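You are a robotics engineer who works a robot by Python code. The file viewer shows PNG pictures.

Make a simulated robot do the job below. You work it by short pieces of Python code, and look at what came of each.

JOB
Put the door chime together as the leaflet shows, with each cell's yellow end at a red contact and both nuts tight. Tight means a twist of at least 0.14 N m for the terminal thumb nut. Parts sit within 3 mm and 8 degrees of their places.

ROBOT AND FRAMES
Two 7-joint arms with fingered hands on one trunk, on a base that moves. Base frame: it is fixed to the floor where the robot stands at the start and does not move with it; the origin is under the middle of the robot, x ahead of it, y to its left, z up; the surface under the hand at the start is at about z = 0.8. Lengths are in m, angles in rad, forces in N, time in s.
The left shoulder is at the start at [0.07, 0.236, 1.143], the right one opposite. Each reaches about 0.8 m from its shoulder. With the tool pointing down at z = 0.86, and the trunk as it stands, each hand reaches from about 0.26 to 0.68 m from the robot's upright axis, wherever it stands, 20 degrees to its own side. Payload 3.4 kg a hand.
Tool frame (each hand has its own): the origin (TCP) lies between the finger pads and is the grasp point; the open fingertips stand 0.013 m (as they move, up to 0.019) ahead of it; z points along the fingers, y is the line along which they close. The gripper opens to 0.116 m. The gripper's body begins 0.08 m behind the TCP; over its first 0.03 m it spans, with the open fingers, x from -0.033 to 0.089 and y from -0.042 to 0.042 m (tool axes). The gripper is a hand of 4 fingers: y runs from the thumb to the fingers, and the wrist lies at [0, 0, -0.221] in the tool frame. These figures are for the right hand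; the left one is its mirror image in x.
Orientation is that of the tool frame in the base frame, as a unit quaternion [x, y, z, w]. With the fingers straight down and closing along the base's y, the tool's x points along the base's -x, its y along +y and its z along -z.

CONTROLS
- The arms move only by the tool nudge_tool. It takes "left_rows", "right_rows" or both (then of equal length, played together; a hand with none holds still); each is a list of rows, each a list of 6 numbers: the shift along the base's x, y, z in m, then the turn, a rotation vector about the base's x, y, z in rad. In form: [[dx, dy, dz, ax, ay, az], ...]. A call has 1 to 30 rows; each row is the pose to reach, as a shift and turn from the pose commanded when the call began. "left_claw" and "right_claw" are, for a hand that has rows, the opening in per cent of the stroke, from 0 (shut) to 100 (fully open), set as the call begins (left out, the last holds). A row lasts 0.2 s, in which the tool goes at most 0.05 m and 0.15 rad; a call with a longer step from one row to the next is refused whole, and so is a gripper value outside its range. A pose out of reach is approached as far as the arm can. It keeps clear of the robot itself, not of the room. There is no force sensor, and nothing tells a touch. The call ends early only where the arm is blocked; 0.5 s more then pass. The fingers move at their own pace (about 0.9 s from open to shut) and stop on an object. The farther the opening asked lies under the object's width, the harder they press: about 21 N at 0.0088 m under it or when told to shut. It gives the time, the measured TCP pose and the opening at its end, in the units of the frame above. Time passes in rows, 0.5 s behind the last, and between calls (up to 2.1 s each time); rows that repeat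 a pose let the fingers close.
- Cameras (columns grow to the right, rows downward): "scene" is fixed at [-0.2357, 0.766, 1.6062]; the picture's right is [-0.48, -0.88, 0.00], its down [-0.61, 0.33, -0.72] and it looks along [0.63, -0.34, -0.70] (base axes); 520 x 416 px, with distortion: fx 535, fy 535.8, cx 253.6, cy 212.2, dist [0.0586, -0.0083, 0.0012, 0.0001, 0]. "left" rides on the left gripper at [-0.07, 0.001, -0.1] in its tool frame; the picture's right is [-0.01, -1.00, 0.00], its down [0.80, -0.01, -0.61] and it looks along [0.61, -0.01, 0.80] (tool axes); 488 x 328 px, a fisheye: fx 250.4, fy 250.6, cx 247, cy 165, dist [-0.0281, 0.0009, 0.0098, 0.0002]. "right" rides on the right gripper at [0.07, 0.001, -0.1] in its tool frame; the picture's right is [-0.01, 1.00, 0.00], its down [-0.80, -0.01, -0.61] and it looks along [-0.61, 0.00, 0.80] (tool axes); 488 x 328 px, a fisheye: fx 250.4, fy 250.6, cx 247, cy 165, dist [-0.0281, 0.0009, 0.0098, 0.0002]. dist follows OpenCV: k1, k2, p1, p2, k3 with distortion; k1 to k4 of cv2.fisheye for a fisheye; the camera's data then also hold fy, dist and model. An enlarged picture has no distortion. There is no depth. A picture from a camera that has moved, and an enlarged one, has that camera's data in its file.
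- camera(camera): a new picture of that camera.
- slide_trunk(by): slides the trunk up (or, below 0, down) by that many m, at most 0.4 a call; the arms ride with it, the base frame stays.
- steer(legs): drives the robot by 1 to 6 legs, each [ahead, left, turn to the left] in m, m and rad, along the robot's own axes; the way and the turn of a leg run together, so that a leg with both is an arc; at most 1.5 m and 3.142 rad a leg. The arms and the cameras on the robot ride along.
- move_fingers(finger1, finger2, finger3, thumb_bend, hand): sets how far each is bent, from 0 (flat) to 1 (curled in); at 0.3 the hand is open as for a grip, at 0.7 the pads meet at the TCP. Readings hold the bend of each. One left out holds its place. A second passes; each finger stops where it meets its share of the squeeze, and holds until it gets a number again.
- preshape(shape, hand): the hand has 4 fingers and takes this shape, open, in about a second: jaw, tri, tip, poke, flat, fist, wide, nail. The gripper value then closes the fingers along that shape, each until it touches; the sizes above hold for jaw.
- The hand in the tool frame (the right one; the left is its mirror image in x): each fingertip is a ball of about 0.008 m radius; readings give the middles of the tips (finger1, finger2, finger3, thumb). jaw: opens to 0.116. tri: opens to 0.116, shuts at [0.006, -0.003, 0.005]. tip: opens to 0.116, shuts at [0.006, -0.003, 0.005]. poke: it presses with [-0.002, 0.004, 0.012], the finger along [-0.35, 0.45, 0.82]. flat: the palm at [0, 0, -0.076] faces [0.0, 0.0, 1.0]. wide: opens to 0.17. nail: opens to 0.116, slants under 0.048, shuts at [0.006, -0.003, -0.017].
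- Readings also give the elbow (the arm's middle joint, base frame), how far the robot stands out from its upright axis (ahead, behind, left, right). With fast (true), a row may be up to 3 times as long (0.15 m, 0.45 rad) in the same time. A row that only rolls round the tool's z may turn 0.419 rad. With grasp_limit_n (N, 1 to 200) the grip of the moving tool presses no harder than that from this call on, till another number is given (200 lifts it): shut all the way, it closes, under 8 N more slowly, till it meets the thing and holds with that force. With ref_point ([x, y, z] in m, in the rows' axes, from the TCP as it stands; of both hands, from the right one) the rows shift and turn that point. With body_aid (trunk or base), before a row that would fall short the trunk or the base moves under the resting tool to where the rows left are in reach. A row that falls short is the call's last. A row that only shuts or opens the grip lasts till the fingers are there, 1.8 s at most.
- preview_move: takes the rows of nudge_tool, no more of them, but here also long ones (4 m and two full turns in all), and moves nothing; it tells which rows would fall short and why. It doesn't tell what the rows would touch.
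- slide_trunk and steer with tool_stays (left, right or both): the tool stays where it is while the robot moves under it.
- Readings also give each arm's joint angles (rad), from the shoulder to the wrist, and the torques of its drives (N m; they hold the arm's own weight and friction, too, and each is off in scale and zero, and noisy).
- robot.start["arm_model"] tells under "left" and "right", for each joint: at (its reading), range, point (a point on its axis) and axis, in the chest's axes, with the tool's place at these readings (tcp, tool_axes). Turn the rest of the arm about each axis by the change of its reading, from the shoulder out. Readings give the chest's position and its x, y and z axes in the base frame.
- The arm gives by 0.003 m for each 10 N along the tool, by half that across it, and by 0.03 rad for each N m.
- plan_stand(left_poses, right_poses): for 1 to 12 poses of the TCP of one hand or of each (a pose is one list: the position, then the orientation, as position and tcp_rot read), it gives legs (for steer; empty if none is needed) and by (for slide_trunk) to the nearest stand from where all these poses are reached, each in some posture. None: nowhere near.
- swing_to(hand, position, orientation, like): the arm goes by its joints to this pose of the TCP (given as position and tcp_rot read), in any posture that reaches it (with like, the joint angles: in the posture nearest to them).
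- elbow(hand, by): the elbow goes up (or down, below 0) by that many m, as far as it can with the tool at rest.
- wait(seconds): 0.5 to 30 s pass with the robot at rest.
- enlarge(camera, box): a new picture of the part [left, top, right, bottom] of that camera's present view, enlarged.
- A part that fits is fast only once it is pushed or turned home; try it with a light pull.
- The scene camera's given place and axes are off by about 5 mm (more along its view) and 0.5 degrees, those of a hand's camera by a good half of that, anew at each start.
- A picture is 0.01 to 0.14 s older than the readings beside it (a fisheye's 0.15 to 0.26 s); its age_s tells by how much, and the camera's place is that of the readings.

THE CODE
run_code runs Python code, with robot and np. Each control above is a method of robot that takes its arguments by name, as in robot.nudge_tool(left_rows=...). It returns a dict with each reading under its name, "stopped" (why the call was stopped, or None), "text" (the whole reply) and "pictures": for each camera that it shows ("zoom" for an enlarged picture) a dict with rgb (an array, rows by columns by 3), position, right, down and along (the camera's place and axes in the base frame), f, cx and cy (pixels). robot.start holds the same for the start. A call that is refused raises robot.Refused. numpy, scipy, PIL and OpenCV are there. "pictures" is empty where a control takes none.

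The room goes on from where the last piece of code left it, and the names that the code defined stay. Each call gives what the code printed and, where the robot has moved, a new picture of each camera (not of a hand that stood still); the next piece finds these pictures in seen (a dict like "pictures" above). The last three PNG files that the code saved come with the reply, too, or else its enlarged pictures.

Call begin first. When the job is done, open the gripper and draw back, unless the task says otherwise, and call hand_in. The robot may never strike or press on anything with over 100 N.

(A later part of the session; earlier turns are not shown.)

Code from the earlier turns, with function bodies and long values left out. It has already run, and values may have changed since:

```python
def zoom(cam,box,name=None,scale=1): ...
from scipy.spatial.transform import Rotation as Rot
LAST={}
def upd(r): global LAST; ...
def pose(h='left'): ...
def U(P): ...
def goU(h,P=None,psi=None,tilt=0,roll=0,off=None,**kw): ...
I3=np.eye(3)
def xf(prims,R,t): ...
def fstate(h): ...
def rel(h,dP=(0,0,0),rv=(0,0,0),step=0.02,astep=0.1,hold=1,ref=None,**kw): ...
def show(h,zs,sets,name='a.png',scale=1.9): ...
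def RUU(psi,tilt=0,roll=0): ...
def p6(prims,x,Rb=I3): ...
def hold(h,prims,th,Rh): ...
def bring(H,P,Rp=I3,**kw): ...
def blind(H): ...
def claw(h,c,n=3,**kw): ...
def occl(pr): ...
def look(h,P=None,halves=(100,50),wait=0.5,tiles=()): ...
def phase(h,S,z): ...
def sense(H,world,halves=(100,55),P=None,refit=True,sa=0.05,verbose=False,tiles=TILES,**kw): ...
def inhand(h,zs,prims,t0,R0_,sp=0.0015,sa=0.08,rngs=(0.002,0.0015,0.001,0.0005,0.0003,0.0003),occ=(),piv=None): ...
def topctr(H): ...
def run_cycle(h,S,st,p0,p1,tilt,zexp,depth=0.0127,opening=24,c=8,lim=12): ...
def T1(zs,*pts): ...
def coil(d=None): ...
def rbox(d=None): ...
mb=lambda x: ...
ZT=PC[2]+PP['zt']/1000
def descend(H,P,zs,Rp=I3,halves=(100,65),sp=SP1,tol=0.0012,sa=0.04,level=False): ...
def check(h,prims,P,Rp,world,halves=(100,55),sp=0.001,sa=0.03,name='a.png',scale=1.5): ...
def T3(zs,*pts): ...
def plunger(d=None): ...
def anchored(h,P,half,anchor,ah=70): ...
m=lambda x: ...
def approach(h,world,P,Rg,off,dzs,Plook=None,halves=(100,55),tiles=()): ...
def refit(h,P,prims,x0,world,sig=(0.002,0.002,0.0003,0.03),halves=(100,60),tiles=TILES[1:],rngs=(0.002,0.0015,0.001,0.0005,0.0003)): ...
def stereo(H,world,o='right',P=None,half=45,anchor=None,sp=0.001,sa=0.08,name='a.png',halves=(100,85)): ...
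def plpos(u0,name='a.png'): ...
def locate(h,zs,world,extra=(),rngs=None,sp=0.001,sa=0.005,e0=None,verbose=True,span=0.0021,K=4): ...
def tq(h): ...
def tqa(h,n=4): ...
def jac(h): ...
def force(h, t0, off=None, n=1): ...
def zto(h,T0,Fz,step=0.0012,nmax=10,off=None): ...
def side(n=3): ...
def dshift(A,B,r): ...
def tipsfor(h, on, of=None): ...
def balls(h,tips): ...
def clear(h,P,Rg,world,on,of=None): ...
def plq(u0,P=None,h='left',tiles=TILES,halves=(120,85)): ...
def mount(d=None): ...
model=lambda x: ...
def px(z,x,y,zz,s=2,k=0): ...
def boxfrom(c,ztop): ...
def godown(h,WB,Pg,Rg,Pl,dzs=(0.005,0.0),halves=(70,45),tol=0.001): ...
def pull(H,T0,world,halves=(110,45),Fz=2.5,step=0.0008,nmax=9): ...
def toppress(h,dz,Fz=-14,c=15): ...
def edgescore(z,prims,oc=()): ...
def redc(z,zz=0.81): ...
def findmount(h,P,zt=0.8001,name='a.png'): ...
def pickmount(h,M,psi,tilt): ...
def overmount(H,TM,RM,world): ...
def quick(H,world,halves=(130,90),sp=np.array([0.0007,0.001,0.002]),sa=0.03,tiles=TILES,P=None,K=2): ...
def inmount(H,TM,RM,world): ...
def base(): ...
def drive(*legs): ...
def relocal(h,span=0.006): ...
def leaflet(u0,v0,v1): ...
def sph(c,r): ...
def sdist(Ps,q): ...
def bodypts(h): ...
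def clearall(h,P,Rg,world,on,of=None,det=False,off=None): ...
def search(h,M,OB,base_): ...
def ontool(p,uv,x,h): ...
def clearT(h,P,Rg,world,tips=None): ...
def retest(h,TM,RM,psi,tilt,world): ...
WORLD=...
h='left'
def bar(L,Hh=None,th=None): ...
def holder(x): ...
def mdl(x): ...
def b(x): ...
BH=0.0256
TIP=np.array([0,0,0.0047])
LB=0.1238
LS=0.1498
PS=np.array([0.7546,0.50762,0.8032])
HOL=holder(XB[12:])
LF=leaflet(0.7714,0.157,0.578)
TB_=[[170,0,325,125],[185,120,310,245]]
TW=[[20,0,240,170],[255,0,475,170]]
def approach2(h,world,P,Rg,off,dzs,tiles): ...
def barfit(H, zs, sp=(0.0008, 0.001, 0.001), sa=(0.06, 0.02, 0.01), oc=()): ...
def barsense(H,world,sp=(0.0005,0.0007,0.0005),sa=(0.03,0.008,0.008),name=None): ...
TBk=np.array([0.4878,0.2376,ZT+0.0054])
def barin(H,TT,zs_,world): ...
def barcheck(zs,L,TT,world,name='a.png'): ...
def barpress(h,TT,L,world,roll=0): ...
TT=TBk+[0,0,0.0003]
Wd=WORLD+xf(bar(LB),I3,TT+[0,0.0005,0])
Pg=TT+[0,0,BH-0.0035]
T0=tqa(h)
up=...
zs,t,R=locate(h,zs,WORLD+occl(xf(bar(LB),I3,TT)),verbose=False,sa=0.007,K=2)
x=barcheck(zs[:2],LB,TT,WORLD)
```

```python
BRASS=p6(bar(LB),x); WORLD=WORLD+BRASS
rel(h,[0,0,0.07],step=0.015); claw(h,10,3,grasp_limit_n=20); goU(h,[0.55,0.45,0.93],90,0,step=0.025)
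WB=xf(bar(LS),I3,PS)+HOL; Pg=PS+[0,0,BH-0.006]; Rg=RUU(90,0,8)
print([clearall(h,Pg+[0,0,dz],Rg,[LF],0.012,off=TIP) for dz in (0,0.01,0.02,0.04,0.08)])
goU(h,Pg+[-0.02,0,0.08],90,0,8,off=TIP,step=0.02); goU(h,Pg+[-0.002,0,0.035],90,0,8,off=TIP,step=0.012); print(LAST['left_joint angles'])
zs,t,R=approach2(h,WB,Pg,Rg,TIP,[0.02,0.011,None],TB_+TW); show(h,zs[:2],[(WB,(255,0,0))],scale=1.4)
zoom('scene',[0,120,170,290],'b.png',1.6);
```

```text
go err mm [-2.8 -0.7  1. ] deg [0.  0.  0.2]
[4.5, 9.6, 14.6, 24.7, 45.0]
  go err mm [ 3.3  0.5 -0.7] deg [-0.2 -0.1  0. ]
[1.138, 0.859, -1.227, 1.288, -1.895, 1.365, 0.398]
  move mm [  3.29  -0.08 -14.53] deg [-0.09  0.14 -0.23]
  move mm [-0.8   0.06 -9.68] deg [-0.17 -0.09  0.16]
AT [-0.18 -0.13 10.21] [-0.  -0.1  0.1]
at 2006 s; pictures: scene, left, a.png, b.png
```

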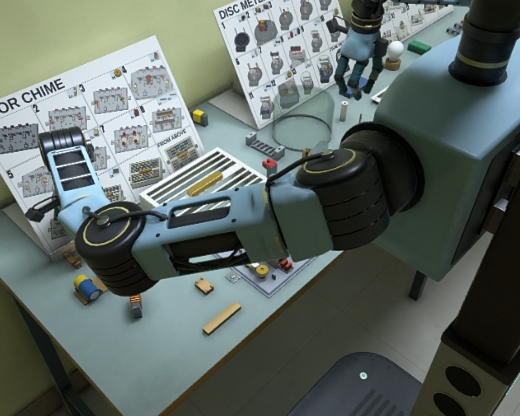

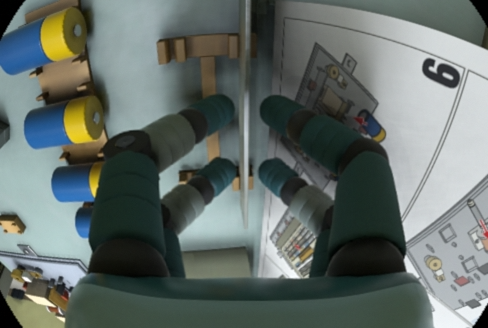

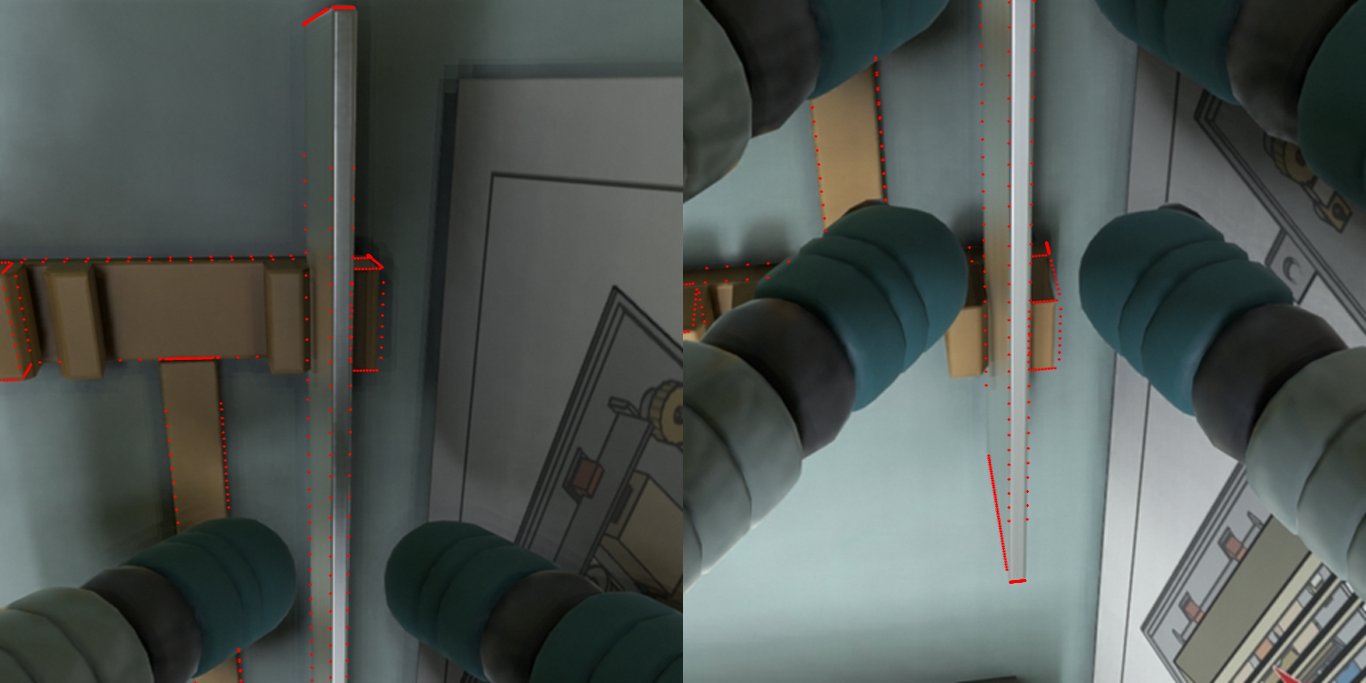

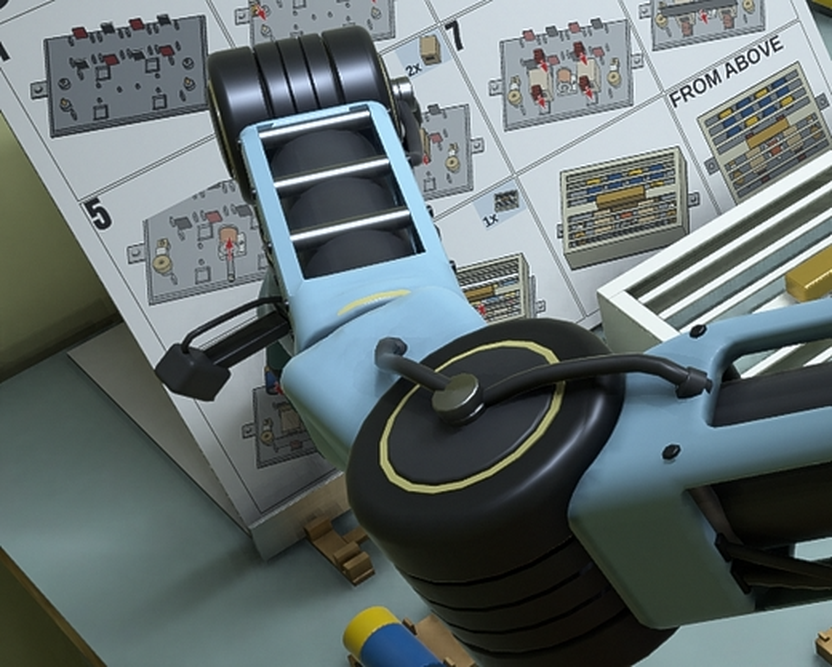

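```python
Pg=PS+[0,0.001,BH-0.006]
zs,t,R=approach2(h,WB,Pg,Rg,TIP,[0.005,0.0,None],TB_+TW)
H=hold(h,bar(LS),R.T@(PS-t),R.T); print(H.th*1000)
T0=tqa(h,3); claw(h,0,6,grasp_limit_n=20); fstate(h); print(force(h,T0,off=TIP))
rel(h,[0,0,0.005],step=0.0025); print(force(h,T0,off=TIP)); rel(h,[0,0,0.009],step=0.003); print(force(h,T0,off=TIP)); rel(h,[-0.004,0,0.01],step=0.004); fstate(h)
zs=look(h,PS,(),tiles=TB_); t,R=barfit(H,zs,sa=(0.1,0.02,0.015)); show(h,zs,[(xf(H.prims,R@H.Rh,t+R@H.th),(255,0,0))],scale=1.8); print(Rot.from_matrix(R@H.Rh).as_euler('xyz',degrees=True))
```

```text
move mm [ 0.41  1.05 -5.39] deg [-0.03  0.08 -0.16]
  move mm [ 0.17  0.25 -5.59] deg [0.   0.19 0.34]
AT [ 0.2   0.42 -0.72] [-0.  -0.2  0.2]
[ 1.4075  2.8866 23.3634]
w 0.0009 [0.71, 0.71, 0.71, 0.73] [[-19.4, 5.8, 4.2], [18.4, 6.2, 4.8], [18.5, -6.2, 4.0], [-18.0, -6.0, 3.2]]
[ 2.7 -0.8  0.6]
[2.  0.1 2.1]
[-0.4 -0.   1.5]
w 0.0009 [0.71, 0.71, 0.71, 0.73] [[-19.4, 5.8, 4.2], [18.4, 6.2, 4.8], [18.5, -6.2, 4.0], [-18.0, -6.0, 3.2]]
  bar moved mm [ 0.49 -0.31 -0.01] deg [ 6.1 -0.   0.1] sd [0.03 0.05 0.82] [0.2 0.7 0.1] score 10.7
[ 0.1387 -5.7248 -0.1719]
at 2015 s; pictures: scene, left, a.png
```

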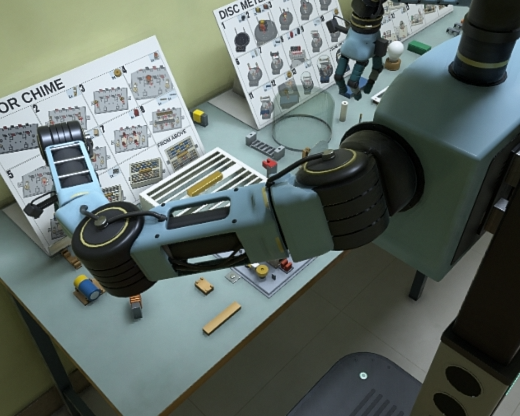

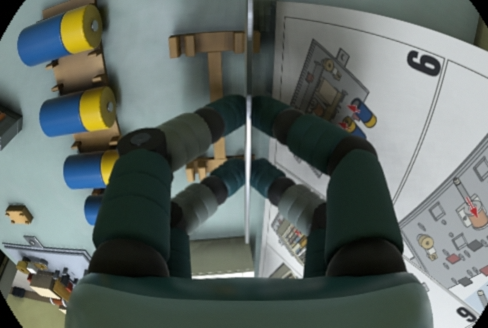

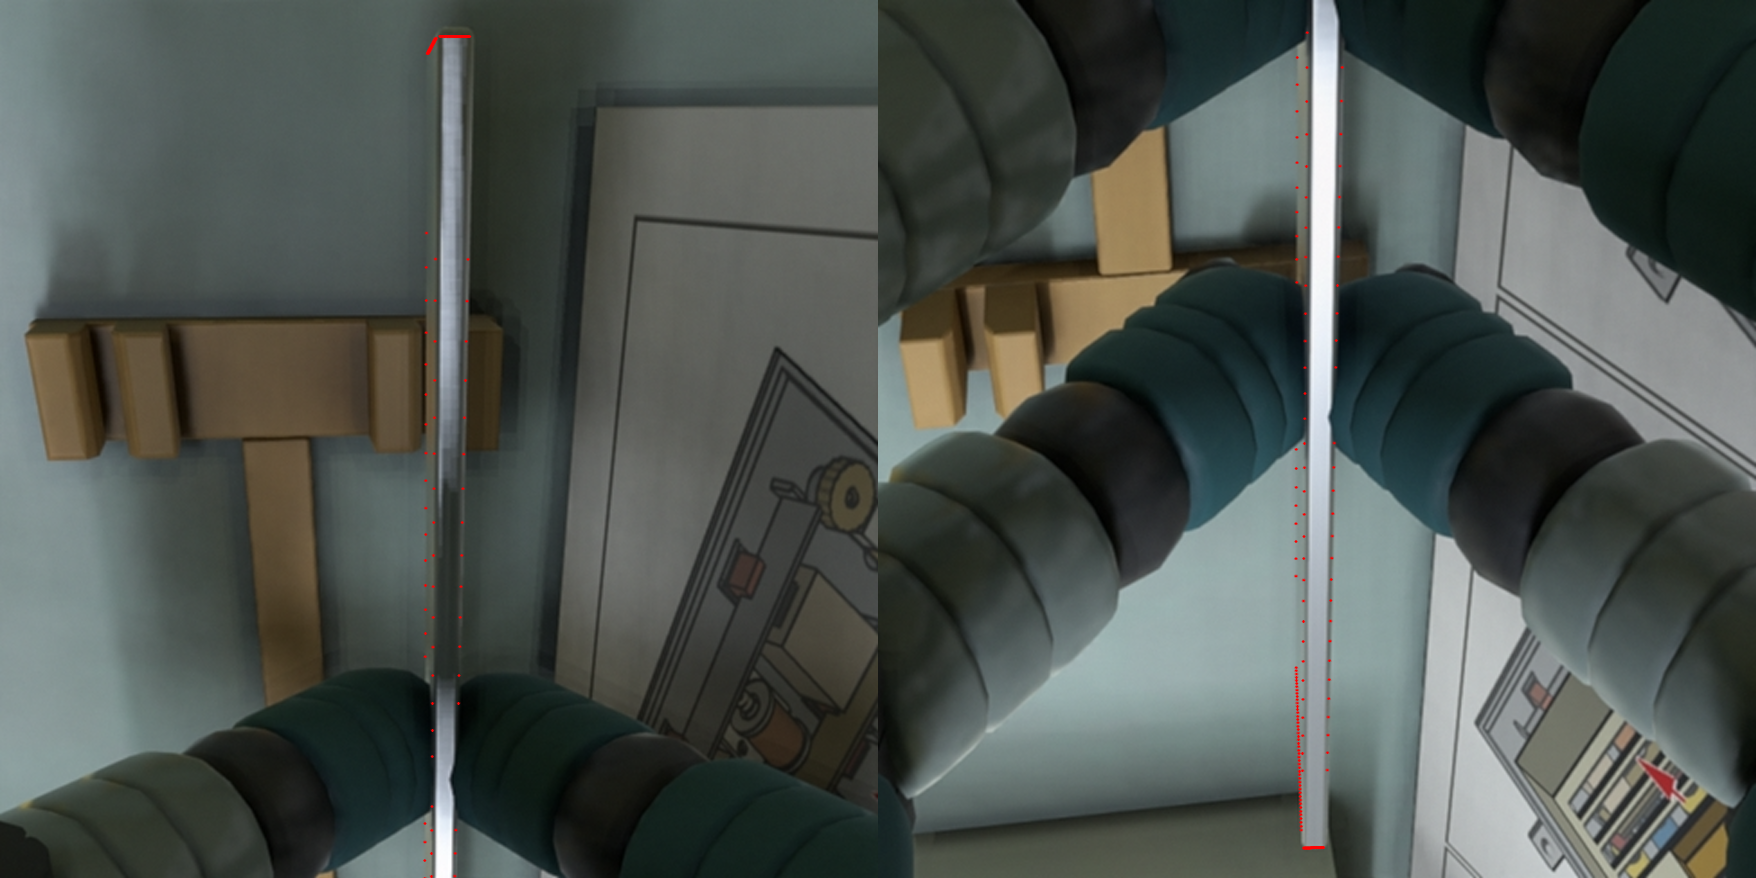

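```python
H.th[0]-=0.00055
TFr=np.array([0.4198,0.2376,ZT+0.0056])
rel(h,[-0.02,0,0.03],step=0.01); rel(h,[-0.04,0,0.05],step=0.015); goU(h,[0.58,0.45,0.935],90,0,2,step=0.02)
drive([-0.07,0,0])
goU(h,[0.45,0.33,0.93],90,0,2,step=0.02); goU(h,TFr+[0,0,0.11],90,0,2,step=0.02); print(LAST['left_joint angles'])
blind(H); bring(H,TFr+[0,0,0.042],I3,step=0.01); barsense(H,WORLD,sp=(0.0004,0.001,0.0008),sa=(0.04,0.01,0.01))
bring(H,TFr+[0,0,0.02],I3,step=0.005); barsense(H,WORLD,sp=(0.0004,0.0007,0.0005),name='a.png'); print(H.th*1000)
```

```text
go err mm [-0.8 -3.7 -0.8] deg [ 0.   0.2 -0.2]
(array([0.1028, 0.1686]), np.float64(0.25)) None
  go err mm [-1.4 -3.   0.6] deg [-0.  -0.2 -0.1]
  go err mm [-1.7  2.9  0.1] deg [-0.  -0.2 -0.1]
[1.168, 0.614, -1.37, 2.285, -1.887, 1.751, 1.6]
  move mm [  0.42  -1.93 -44.54] deg [0.02 0.17 0.33]
  bar moved mm [ 0.23 -0.27 -0.28] deg [1.2 0.2 0.4] sd [0.04 0.05 0.53] [0.3 0.4 0.1] score 14.0
BAR [420.08 237.56 853.21] [-0.1 -1.3 -0.2] ends [420.3 312.5 853.1] [419.8 162.7 853.3]
  move mm [ -0.28   0.04 -21.31] deg [0.11 1.27 0.19]
  bar moved mm [-0.07  0.13 -0.08] deg [0.7 0.1 0.1] sd [0.04 0.05 0.38] [0.3 0.3 0. ] score 12.9
BAR [420.25 237.44 832.57] [-0.1 -0.4  0.1] ends [420.2 312.3 832.4] [420.3 162.5 832.7]
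[ 1.5798 -0.1732 23.1967]
at 2029 s; pictures: scene, right, left, a.png
```

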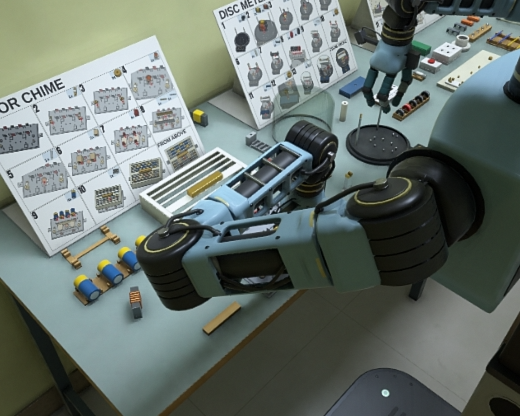

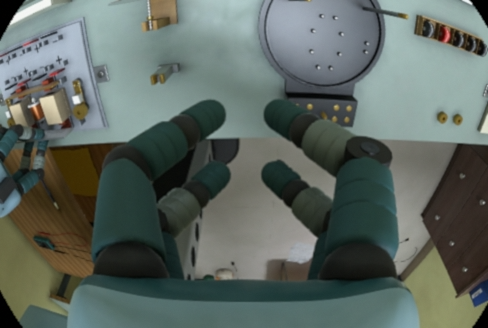

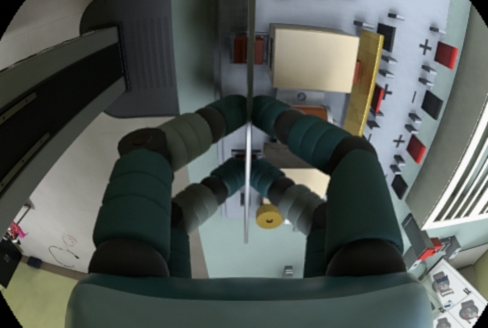

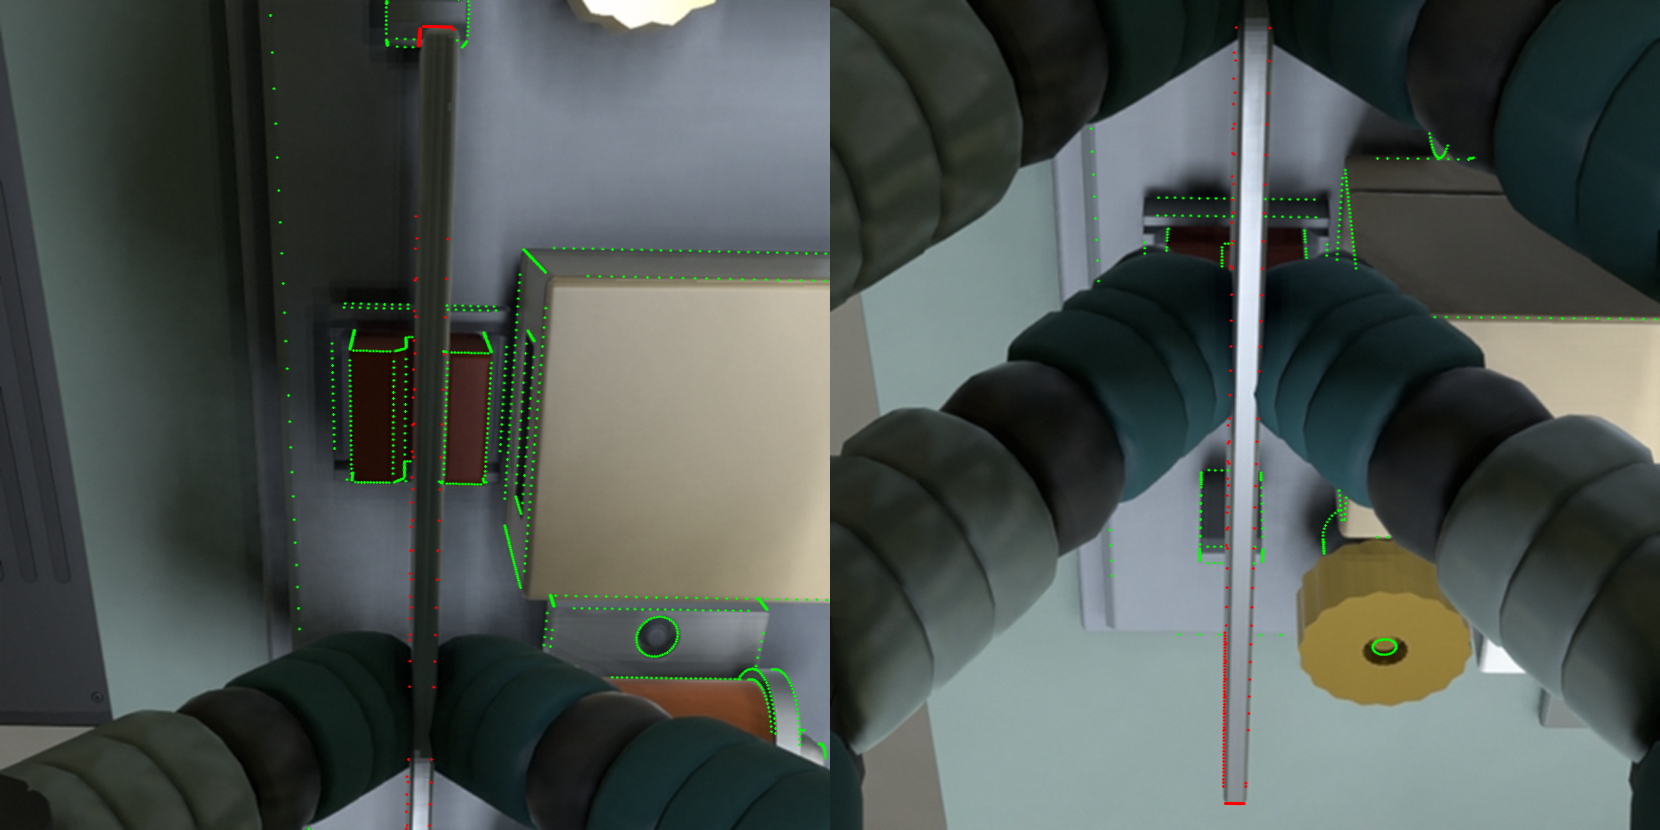

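```python
T0=barin(H,TFr,(0.0095,0.0065,0.004),WORLD)
```

```text
move mm [-0.45  0.16 -7.17] deg [ 0.1   0.36 -0.07]
  bar moved mm [-0.01  0.01 -0.  ] deg [ 0.2 -0.  -0. ] sd [0.04 0.05 0.38] [0.3 0.3 0. ] score 15.1
BAR [419.93 236.99 825.15] [-0.  -0.5  0.1] ends [419.9 311.9 825.1] [420.  162.1 825.2]
[ 0.1  0.  -0.2]
  bar moved mm [-0.   -0.01  0.  ] deg [ 0. -0.  0.] sd [0.04 0.05 0.37] [0.3 0.3 0. ] score 15.3
BAR [419.3  237.1  821.82] [-0.1 -0.6  0. ] ends [419.2 312.  821.7] [419.4 162.2 821.9]
[-0.1  0.1  0. ]
  bar moved mm [ 0.   -0.25 -0.03] deg [ 1.5  0.  -0.1] sd [0.04 0.05 0.37] [0.3 0.3 0. ] score 14.9
BAR [420.83 237.72 817.24] [ 0.2 -1.9 -0.1] ends [420.9 312.6 817.5] [420.8 162.8 817. ]
[-0.5 -0.1  0. ]
  bar moved mm [-0.12  0.03 -0.1 ] deg [-0.1  0.1 -0. ] sd [0.03 0.05 0.37] [0.3 0.3 0. ] score 15.3
BAR [420.39 237.39 817.01] [ 0.5 -1.8 -0. ] ends [420.4 312.3 817.6] [420.4 162.5 816.4]
at 2039 s; pictures: scene, left, a.png
```

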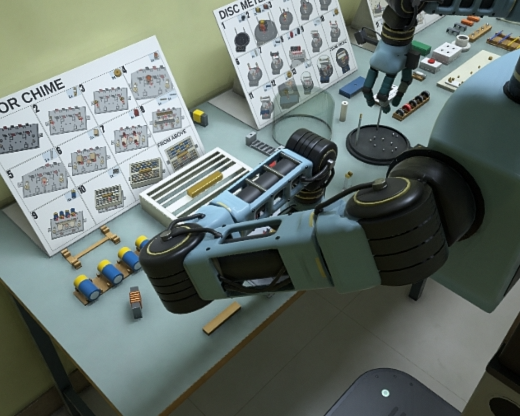

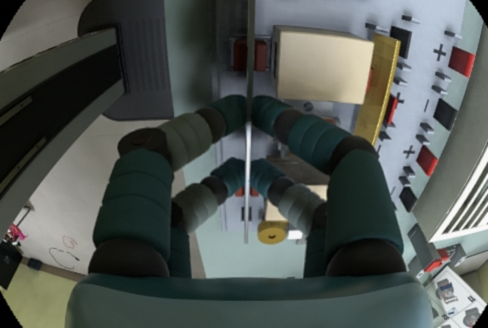

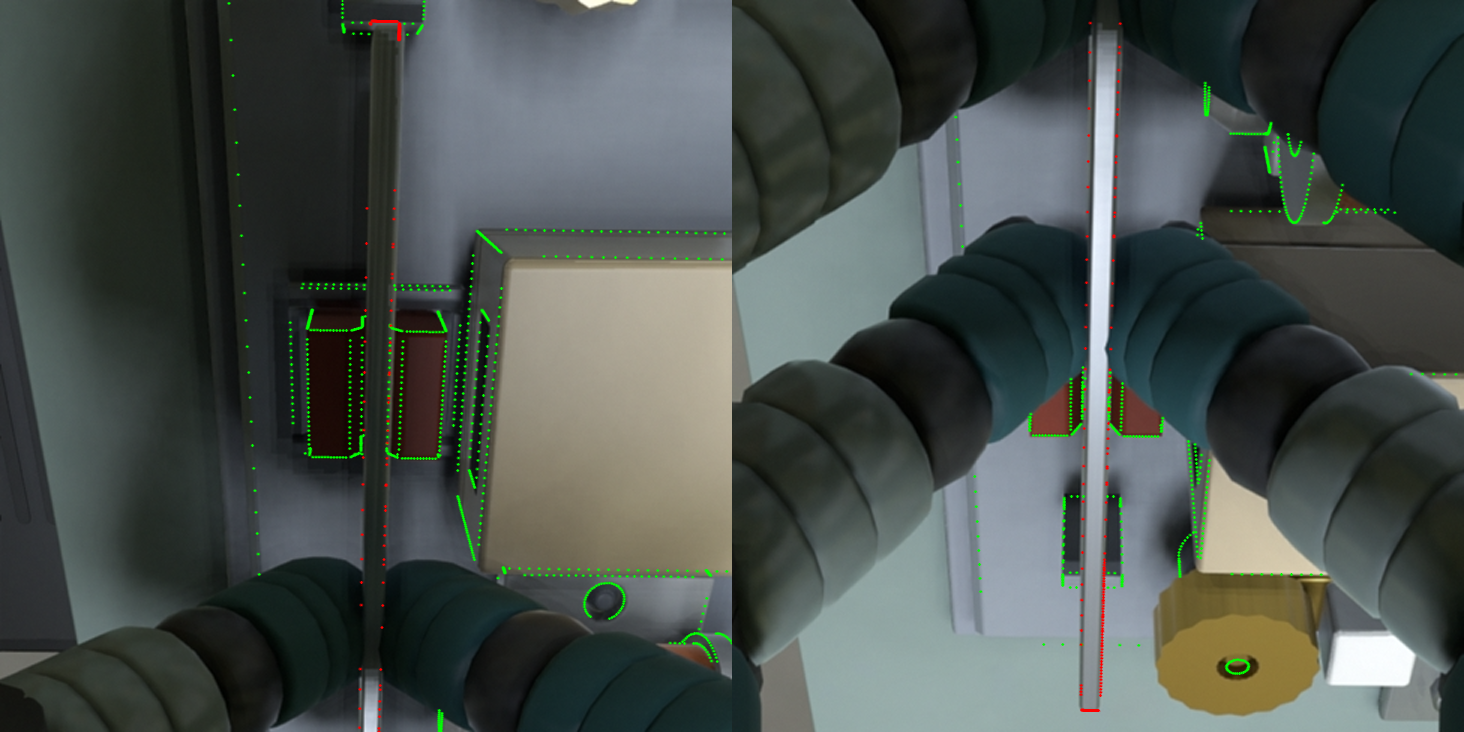

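```python
for i in range(3):
    rel(h,[0,0,-0.0012],step=0.0012); F=force(h,T0,n=2,off=TIP); print(F)
    if F[2]<-2.5: break
claw(h,4,5,grasp_limit_n=20); print(force(h,T0,n=2,off=TIP)); rel(h,[0,0,0.019],step=0.003)
zs=look(h,None,(),tiles=TB_+TW); zs,t,R=locate(h,zs,WORLD+occl(xf(bar(LS),I3,TFr)),verbose=False,sa=0.007,K=2); x=barcheck(zs[:2],LS,TFr,WORLD,'b.png')
if abs(x[2]-TFr[2])<0.0012:
    Wd=WORLD+p6(bar(LS),x); zs,t,R=approach2(h,Wd,np.r_[x[0],TFr[1],TFr[2]+BH+0.0095],RUU(90,0),TIP,[0,None],TB_+TW)
    claw(h,0,5,grasp_limit_n=25); T0=tqa(h,3); zto(h,T0,-16,step=0.002,nmax=9,off=TIP); rel(h,[0,0,0.02],step=0.003); claw(h,6,4)
    zs=look(h,None,(),tiles=TB_+TW); zs,t,R=locate(h,zs,WORLD+occl(xf(bar(LS),I3,TFr)),verbose=False,sa=0.007,K=2); x=barcheck(zs[:2],LS,TFr,WORLD)
```

```text
[-1.   0.9 -0.9]
[-0.4  0.4  0.5]
[ 0.   0.7 -0.3]
[0.3 0.6 0.4]
BAR off [-0.1   0.09  0.02] [-0.  -0.4 -0.1] sd [0.07 0.33 1.97]
  move mm [ 0.74 -1.61 -3.49] deg [-0.33  0.4  -0.62]
AT [0.17 0.55 0.07] [-0.   0.1  0.1]
   -2.0 [ 0.3 -0.3 -1.4] [421.1 239.2 851.6]
   -4.0 [ 0.3 -0.4 -1.6] [419.9 238.5 848.4]
   -6.0 [ 0.2 -0.3 -1.6] [420.4 237.8 846.5]
   -8.0 [ 0.7 -0.1 -2.3] [419.2 238.9 845.3]
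   -10.0 [ 1.1  0.1 -1. ] [419.9 238.3 842.7]
   -12.0 [ 1.1 -0.3 -2.5] [421.2 239.  840.8]
   -14.0 [ 0.3 -1.1 -1.9] [418.9 239.1 838.1]
   -16.0 [ 0.5 -0.4 -1.6] [420.3 237.9 835.9]
   -18.0 [ 1.4 -1.4 -4.6] [419.6 238.4 836.4]
BAR off [0.29 0.24 0.21] [-0.   0.4 -0.3] sd [0.08 0.32 1.82]
at 2063 s; pictures: scene, left, b.png, a.png
```

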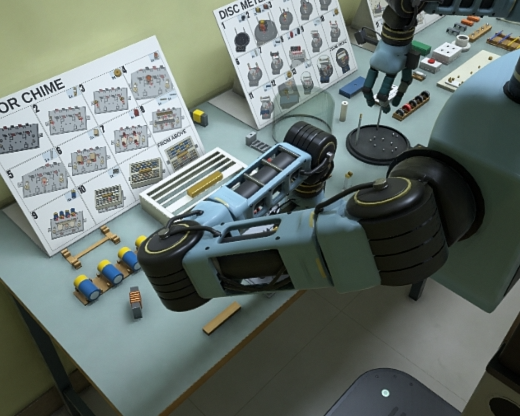

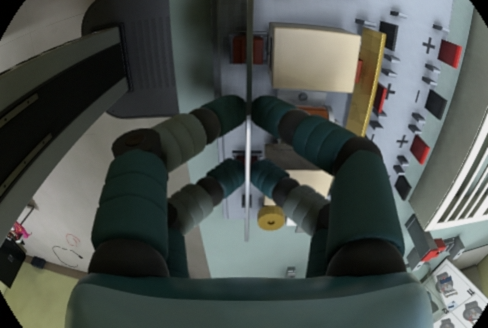

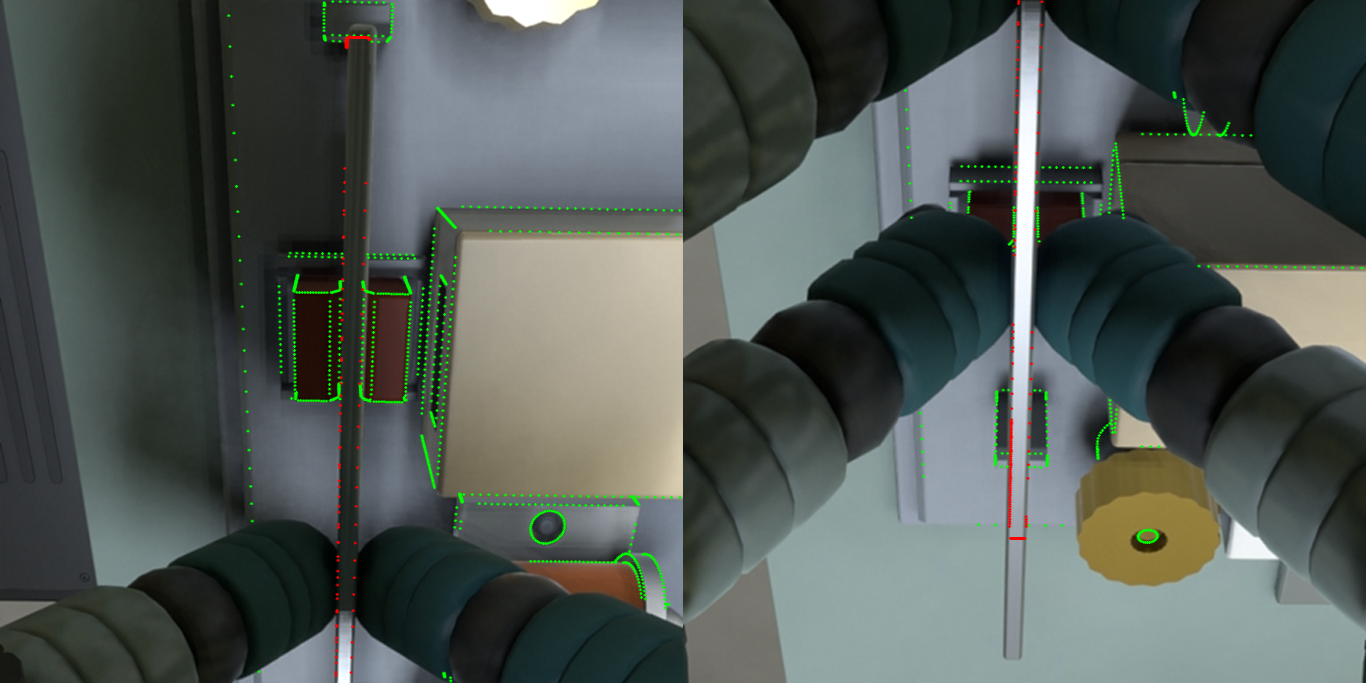

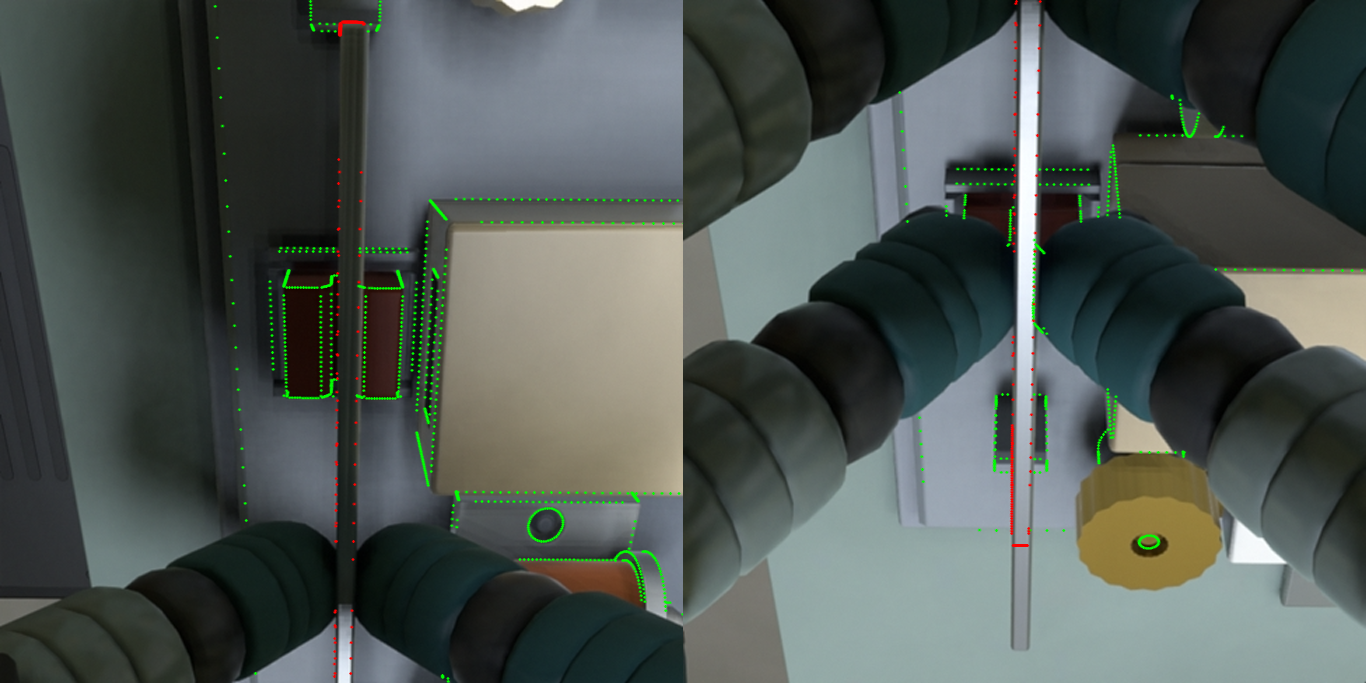

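```python
fstate(h); claw(h,0,5,grasp_limit_n=20); fstate(h)
barsense(H,WORLD,sp=(0.0008,0.001,0.0015),sa=(0.05,0.02,0.01),name='a.png'); print(H.th*1000)
```

```text
w 0.0072 [0.7, 0.7, 0.7, 0.68] [[-18.4, 8.2, 4.1], [18.3, 7.9, 2.9], [18.5, -9.1, 3.4], [-19.0, -8.7, 2.6]]
w 0.0065 [0.72, 0.71, 0.71, 0.68] [[-18.7, 4.8, 2.8], [19.6, 6.0, 3.1], [18.6, -6.7, 3.2], [-19.0, -7.1, 2.1]]
  bar moved mm [ 0.02 -0.29  0.65] deg [ 0.7 -0.5  0.5] sd [0.04 0.07 1.03] [0.3 0.8 0.1] score 15.1
BAR [421.44 237.06 829.58] [ 0.2 -2.  -1. ] ends [422.8 311.9 829.8] [420.1 162.2 829.3]
[ 1.3565 -1.4104 23.7063]
at 2065 s; pictures: scene, a.png
```

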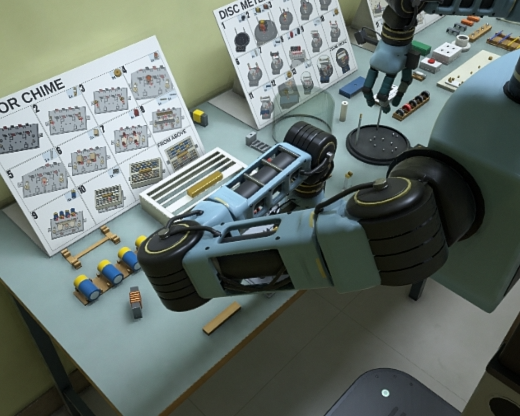

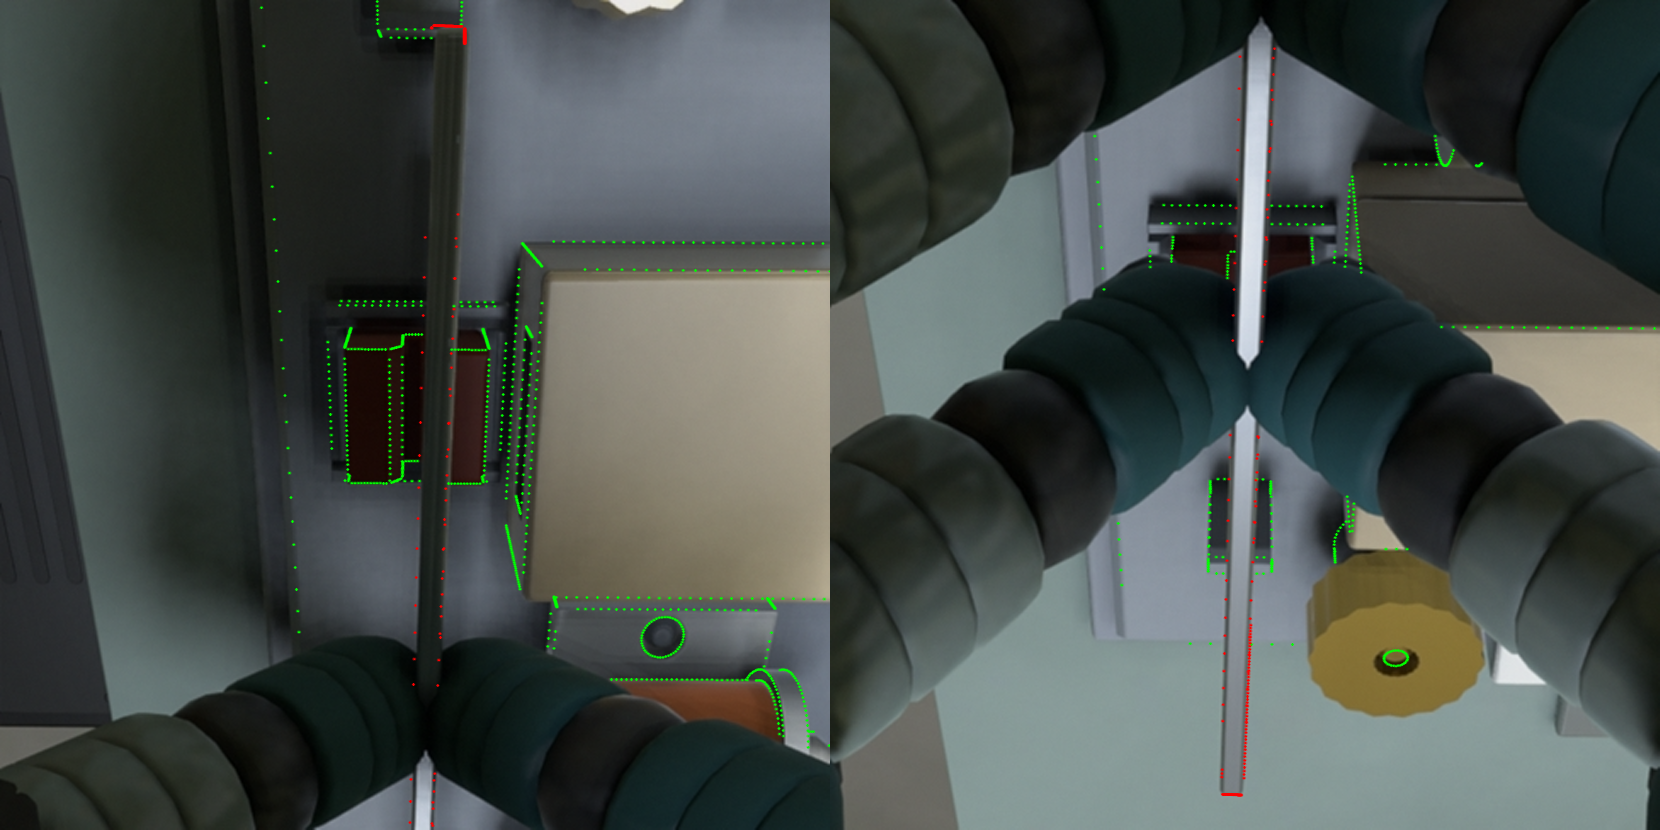

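```python
bring(H,TFr+[0,0,0.016],I3,step=0.002); barsense(H,WORLD)
T0=barin(H,TFr,(0.0095,0.006,0.003),WORLD); fstate(h)
```

```text
move mm [-1.64  0.54 -1.68] deg [-0.18  2.03  1.03]
  bar moved mm [ 0.01 -0.25 -0.01] deg [ 0.1 -0.   0.2] sd [0.04 0.05 0.38] [0.2 0.3 0. ] score 14.9
BAR [419.99 237.22 828.74] [-0.2 -0.2 -0.2] ends [420.3 312.1 828.5] [419.7 162.3 828.9]
  move mm [-0.19  0.38 -3.34] deg [0.16 0.24 0.22]
  bar moved mm [ 0.   -0.01 -0.  ] deg [-0. -0.  0.] sd [0.04 0.05 0.38] [0.2 0.3 0. ] score 15.0
BAR [420.14 237.63 824.27] [ 0.3  0.1 -0.2] ends [420.4 312.5 824.7] [419.8 162.7 823.8]
[-0.  -0.1  0.1]
  bar moved mm [-0.    0.21 -0.12] deg [-1.3  0.1 -0.1] sd [0.03 0.06 0.38] [0.3 0.3 0. ] score 15.1
BAR [419.19 236.77 822.82] [-0.5  1.   0.3] ends [418.7 311.7 822.1] [419.6 161.9 823.5]
[-1.3  0.1 -0.6]
  bar moved mm [ 0.03  0.   -0.15] deg [1.1 0.1 0. ] sd [0.04 0.05 0.38] [0.2 0.3 0. ] score 15.1
BAR [419.73 238.15 817.82] [ 0.5  0.5 -0. ] ends [419.7 313.1 818.4] [419.7 163.3 817.2]
[-1.1 -0.1 -0. ]
  bar moved mm [-0.14  0.01 -0.  ] deg [ 0.1 -0.   0. ] sd [0.03 0.06 0.38] [0.2 0.3 0. ] score 15.2
BAR [419.82 237.6  814.08] [0.1 0.2 0. ] ends [419.8 312.5 814.1] [419.8 162.7 814. ]
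w 0.0064 [0.72, 0.71, 0.71, 0.68] [[-18.7, 4.8, 2.8], [19.6, 6.0, 3.1], [19.3, -6.4, 1.9], [-19.0, -7.1, 2.1]]
at 2076 s; pictures: scene, left, a.png
```

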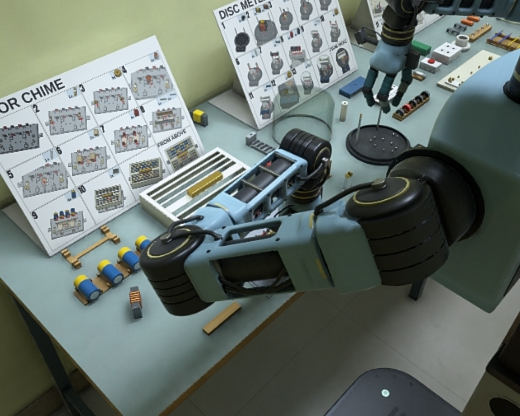

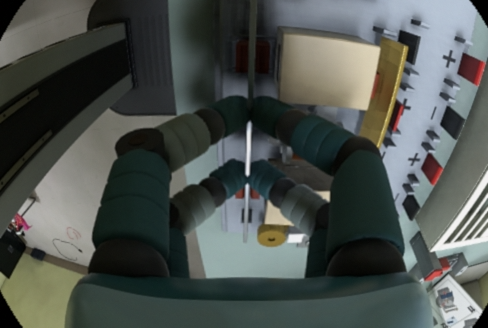

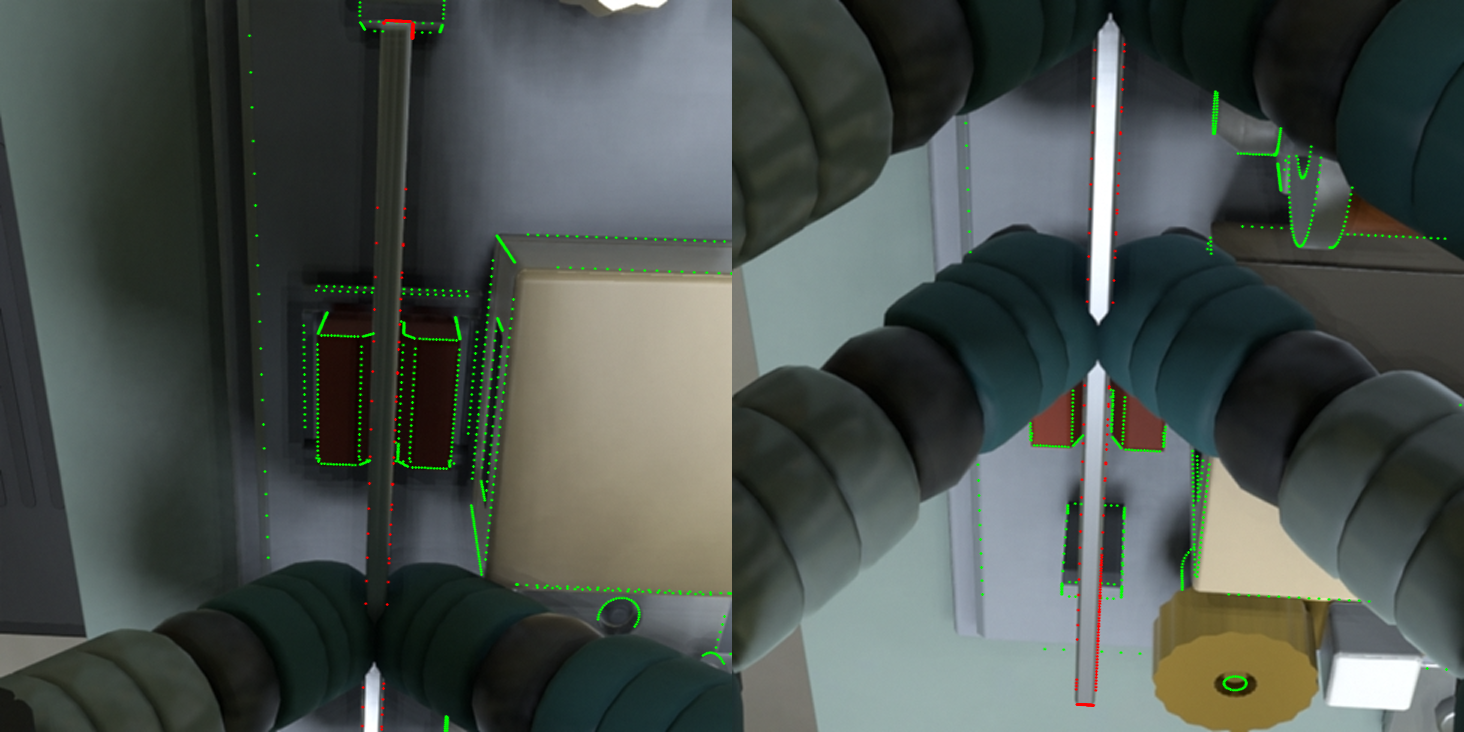

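```python
rel(h,[0,0,-0.001],step=0.001); claw(h,11,6); fstate(h); print(force(h,T0,n=2,off=TIP))
tp=np.array(LAST['left_fingertips']); gap=min(tp[0,1]-tp[3,1],tp[1,1]-tp[2,1])-0.016; print('gap',gap)
if gap>0.0045: rel(h,[0,0,0.006],step=0.002)
zs=look(h,None,(),tiles=TB_+TW); zs,t,R=locate(h,zs,WORLD+occl(xf(bar(LS),I3,TFr)),verbose=False,sa=0.007,K=2); x=barcheck(zs[:2],LS,TFr,WORLD,'a.png')
```

```text
w 0.0112 [0.7, 0.7, 0.7, 0.66] [[-18.8, 7.2, 4.2], [19.5, 9.3, 2.8], [18.8, -8.5, 3.1], [-19.6, -9.8, 3.2]]
[ 0.2  0.4 -0.4]
gap 0.0010000000000000009
BAR off [ 0.15  0.13 -0.17] [-0.1  0.4  0.2] sd [0.07 0.23 0.89]
at 2080 s; pictures: scene, left, a.png
```

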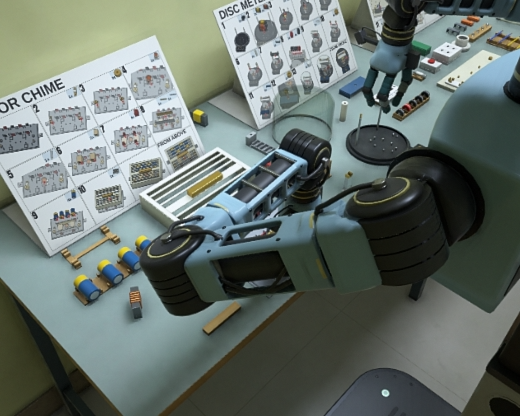

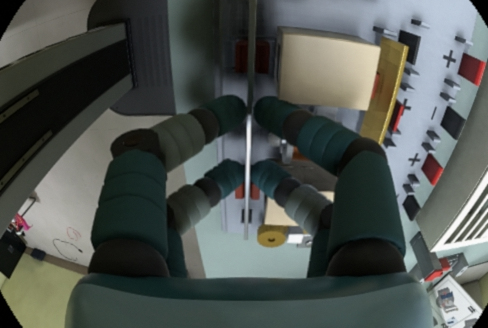

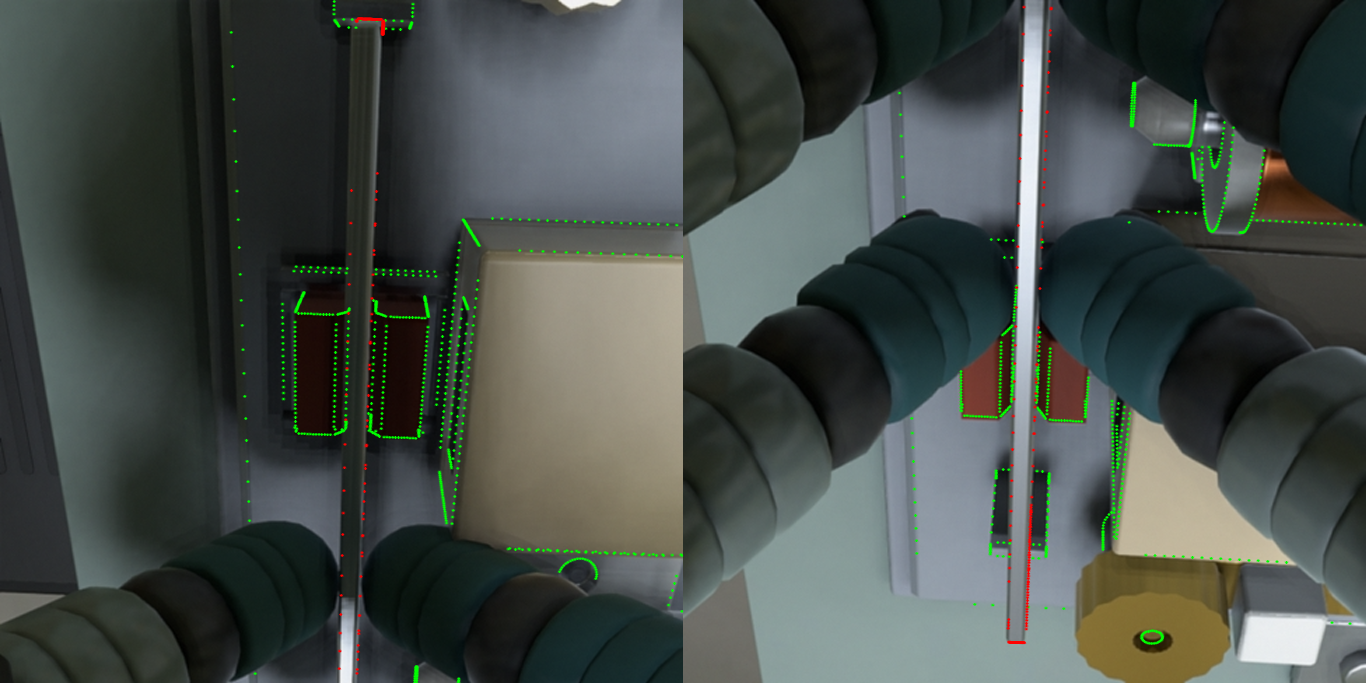

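```python
claw(h,15,6); fstate(h); print(force(h,T0,n=2,off=TIP))
rel(h,[0,0,0.005],step=0.002)
zs=look(h,None,(),tiles=TB_+TW); zs,t,R=locate(h,zs,WORLD+occl(xf(bar(LS),I3,TFr)),verbose=False,sa=0.007,K=2); x=barcheck(zs[:2],LS,TFr,WORLD,'a.png'); fstate(h)
```

```text
w 0.0153 [0.69, 0.69, 0.68, 0.65] [[-18.1, 10.2, 4.6], [19.5, 12.2, 3.0], [18.9, -10.9, 3.3], [-19.5, -12.9, 2.2]]
[-0.2  1.2 -0.9]
BAR off [-0.18  0.08 -0.1 ] [ 0.   0.3 -0.1] sd [0.09 0.23 0.89]
w 0.0148 [0.69, 0.69, 0.68, 0.65] [[-18.1, 10.2, 4.6], [19.5, 12.2, 3.0], [18.9, -10.9, 3.3], [-18.9, -12.0, 3.4]]
at 2084 s; pictures: scene, left, a.png
```

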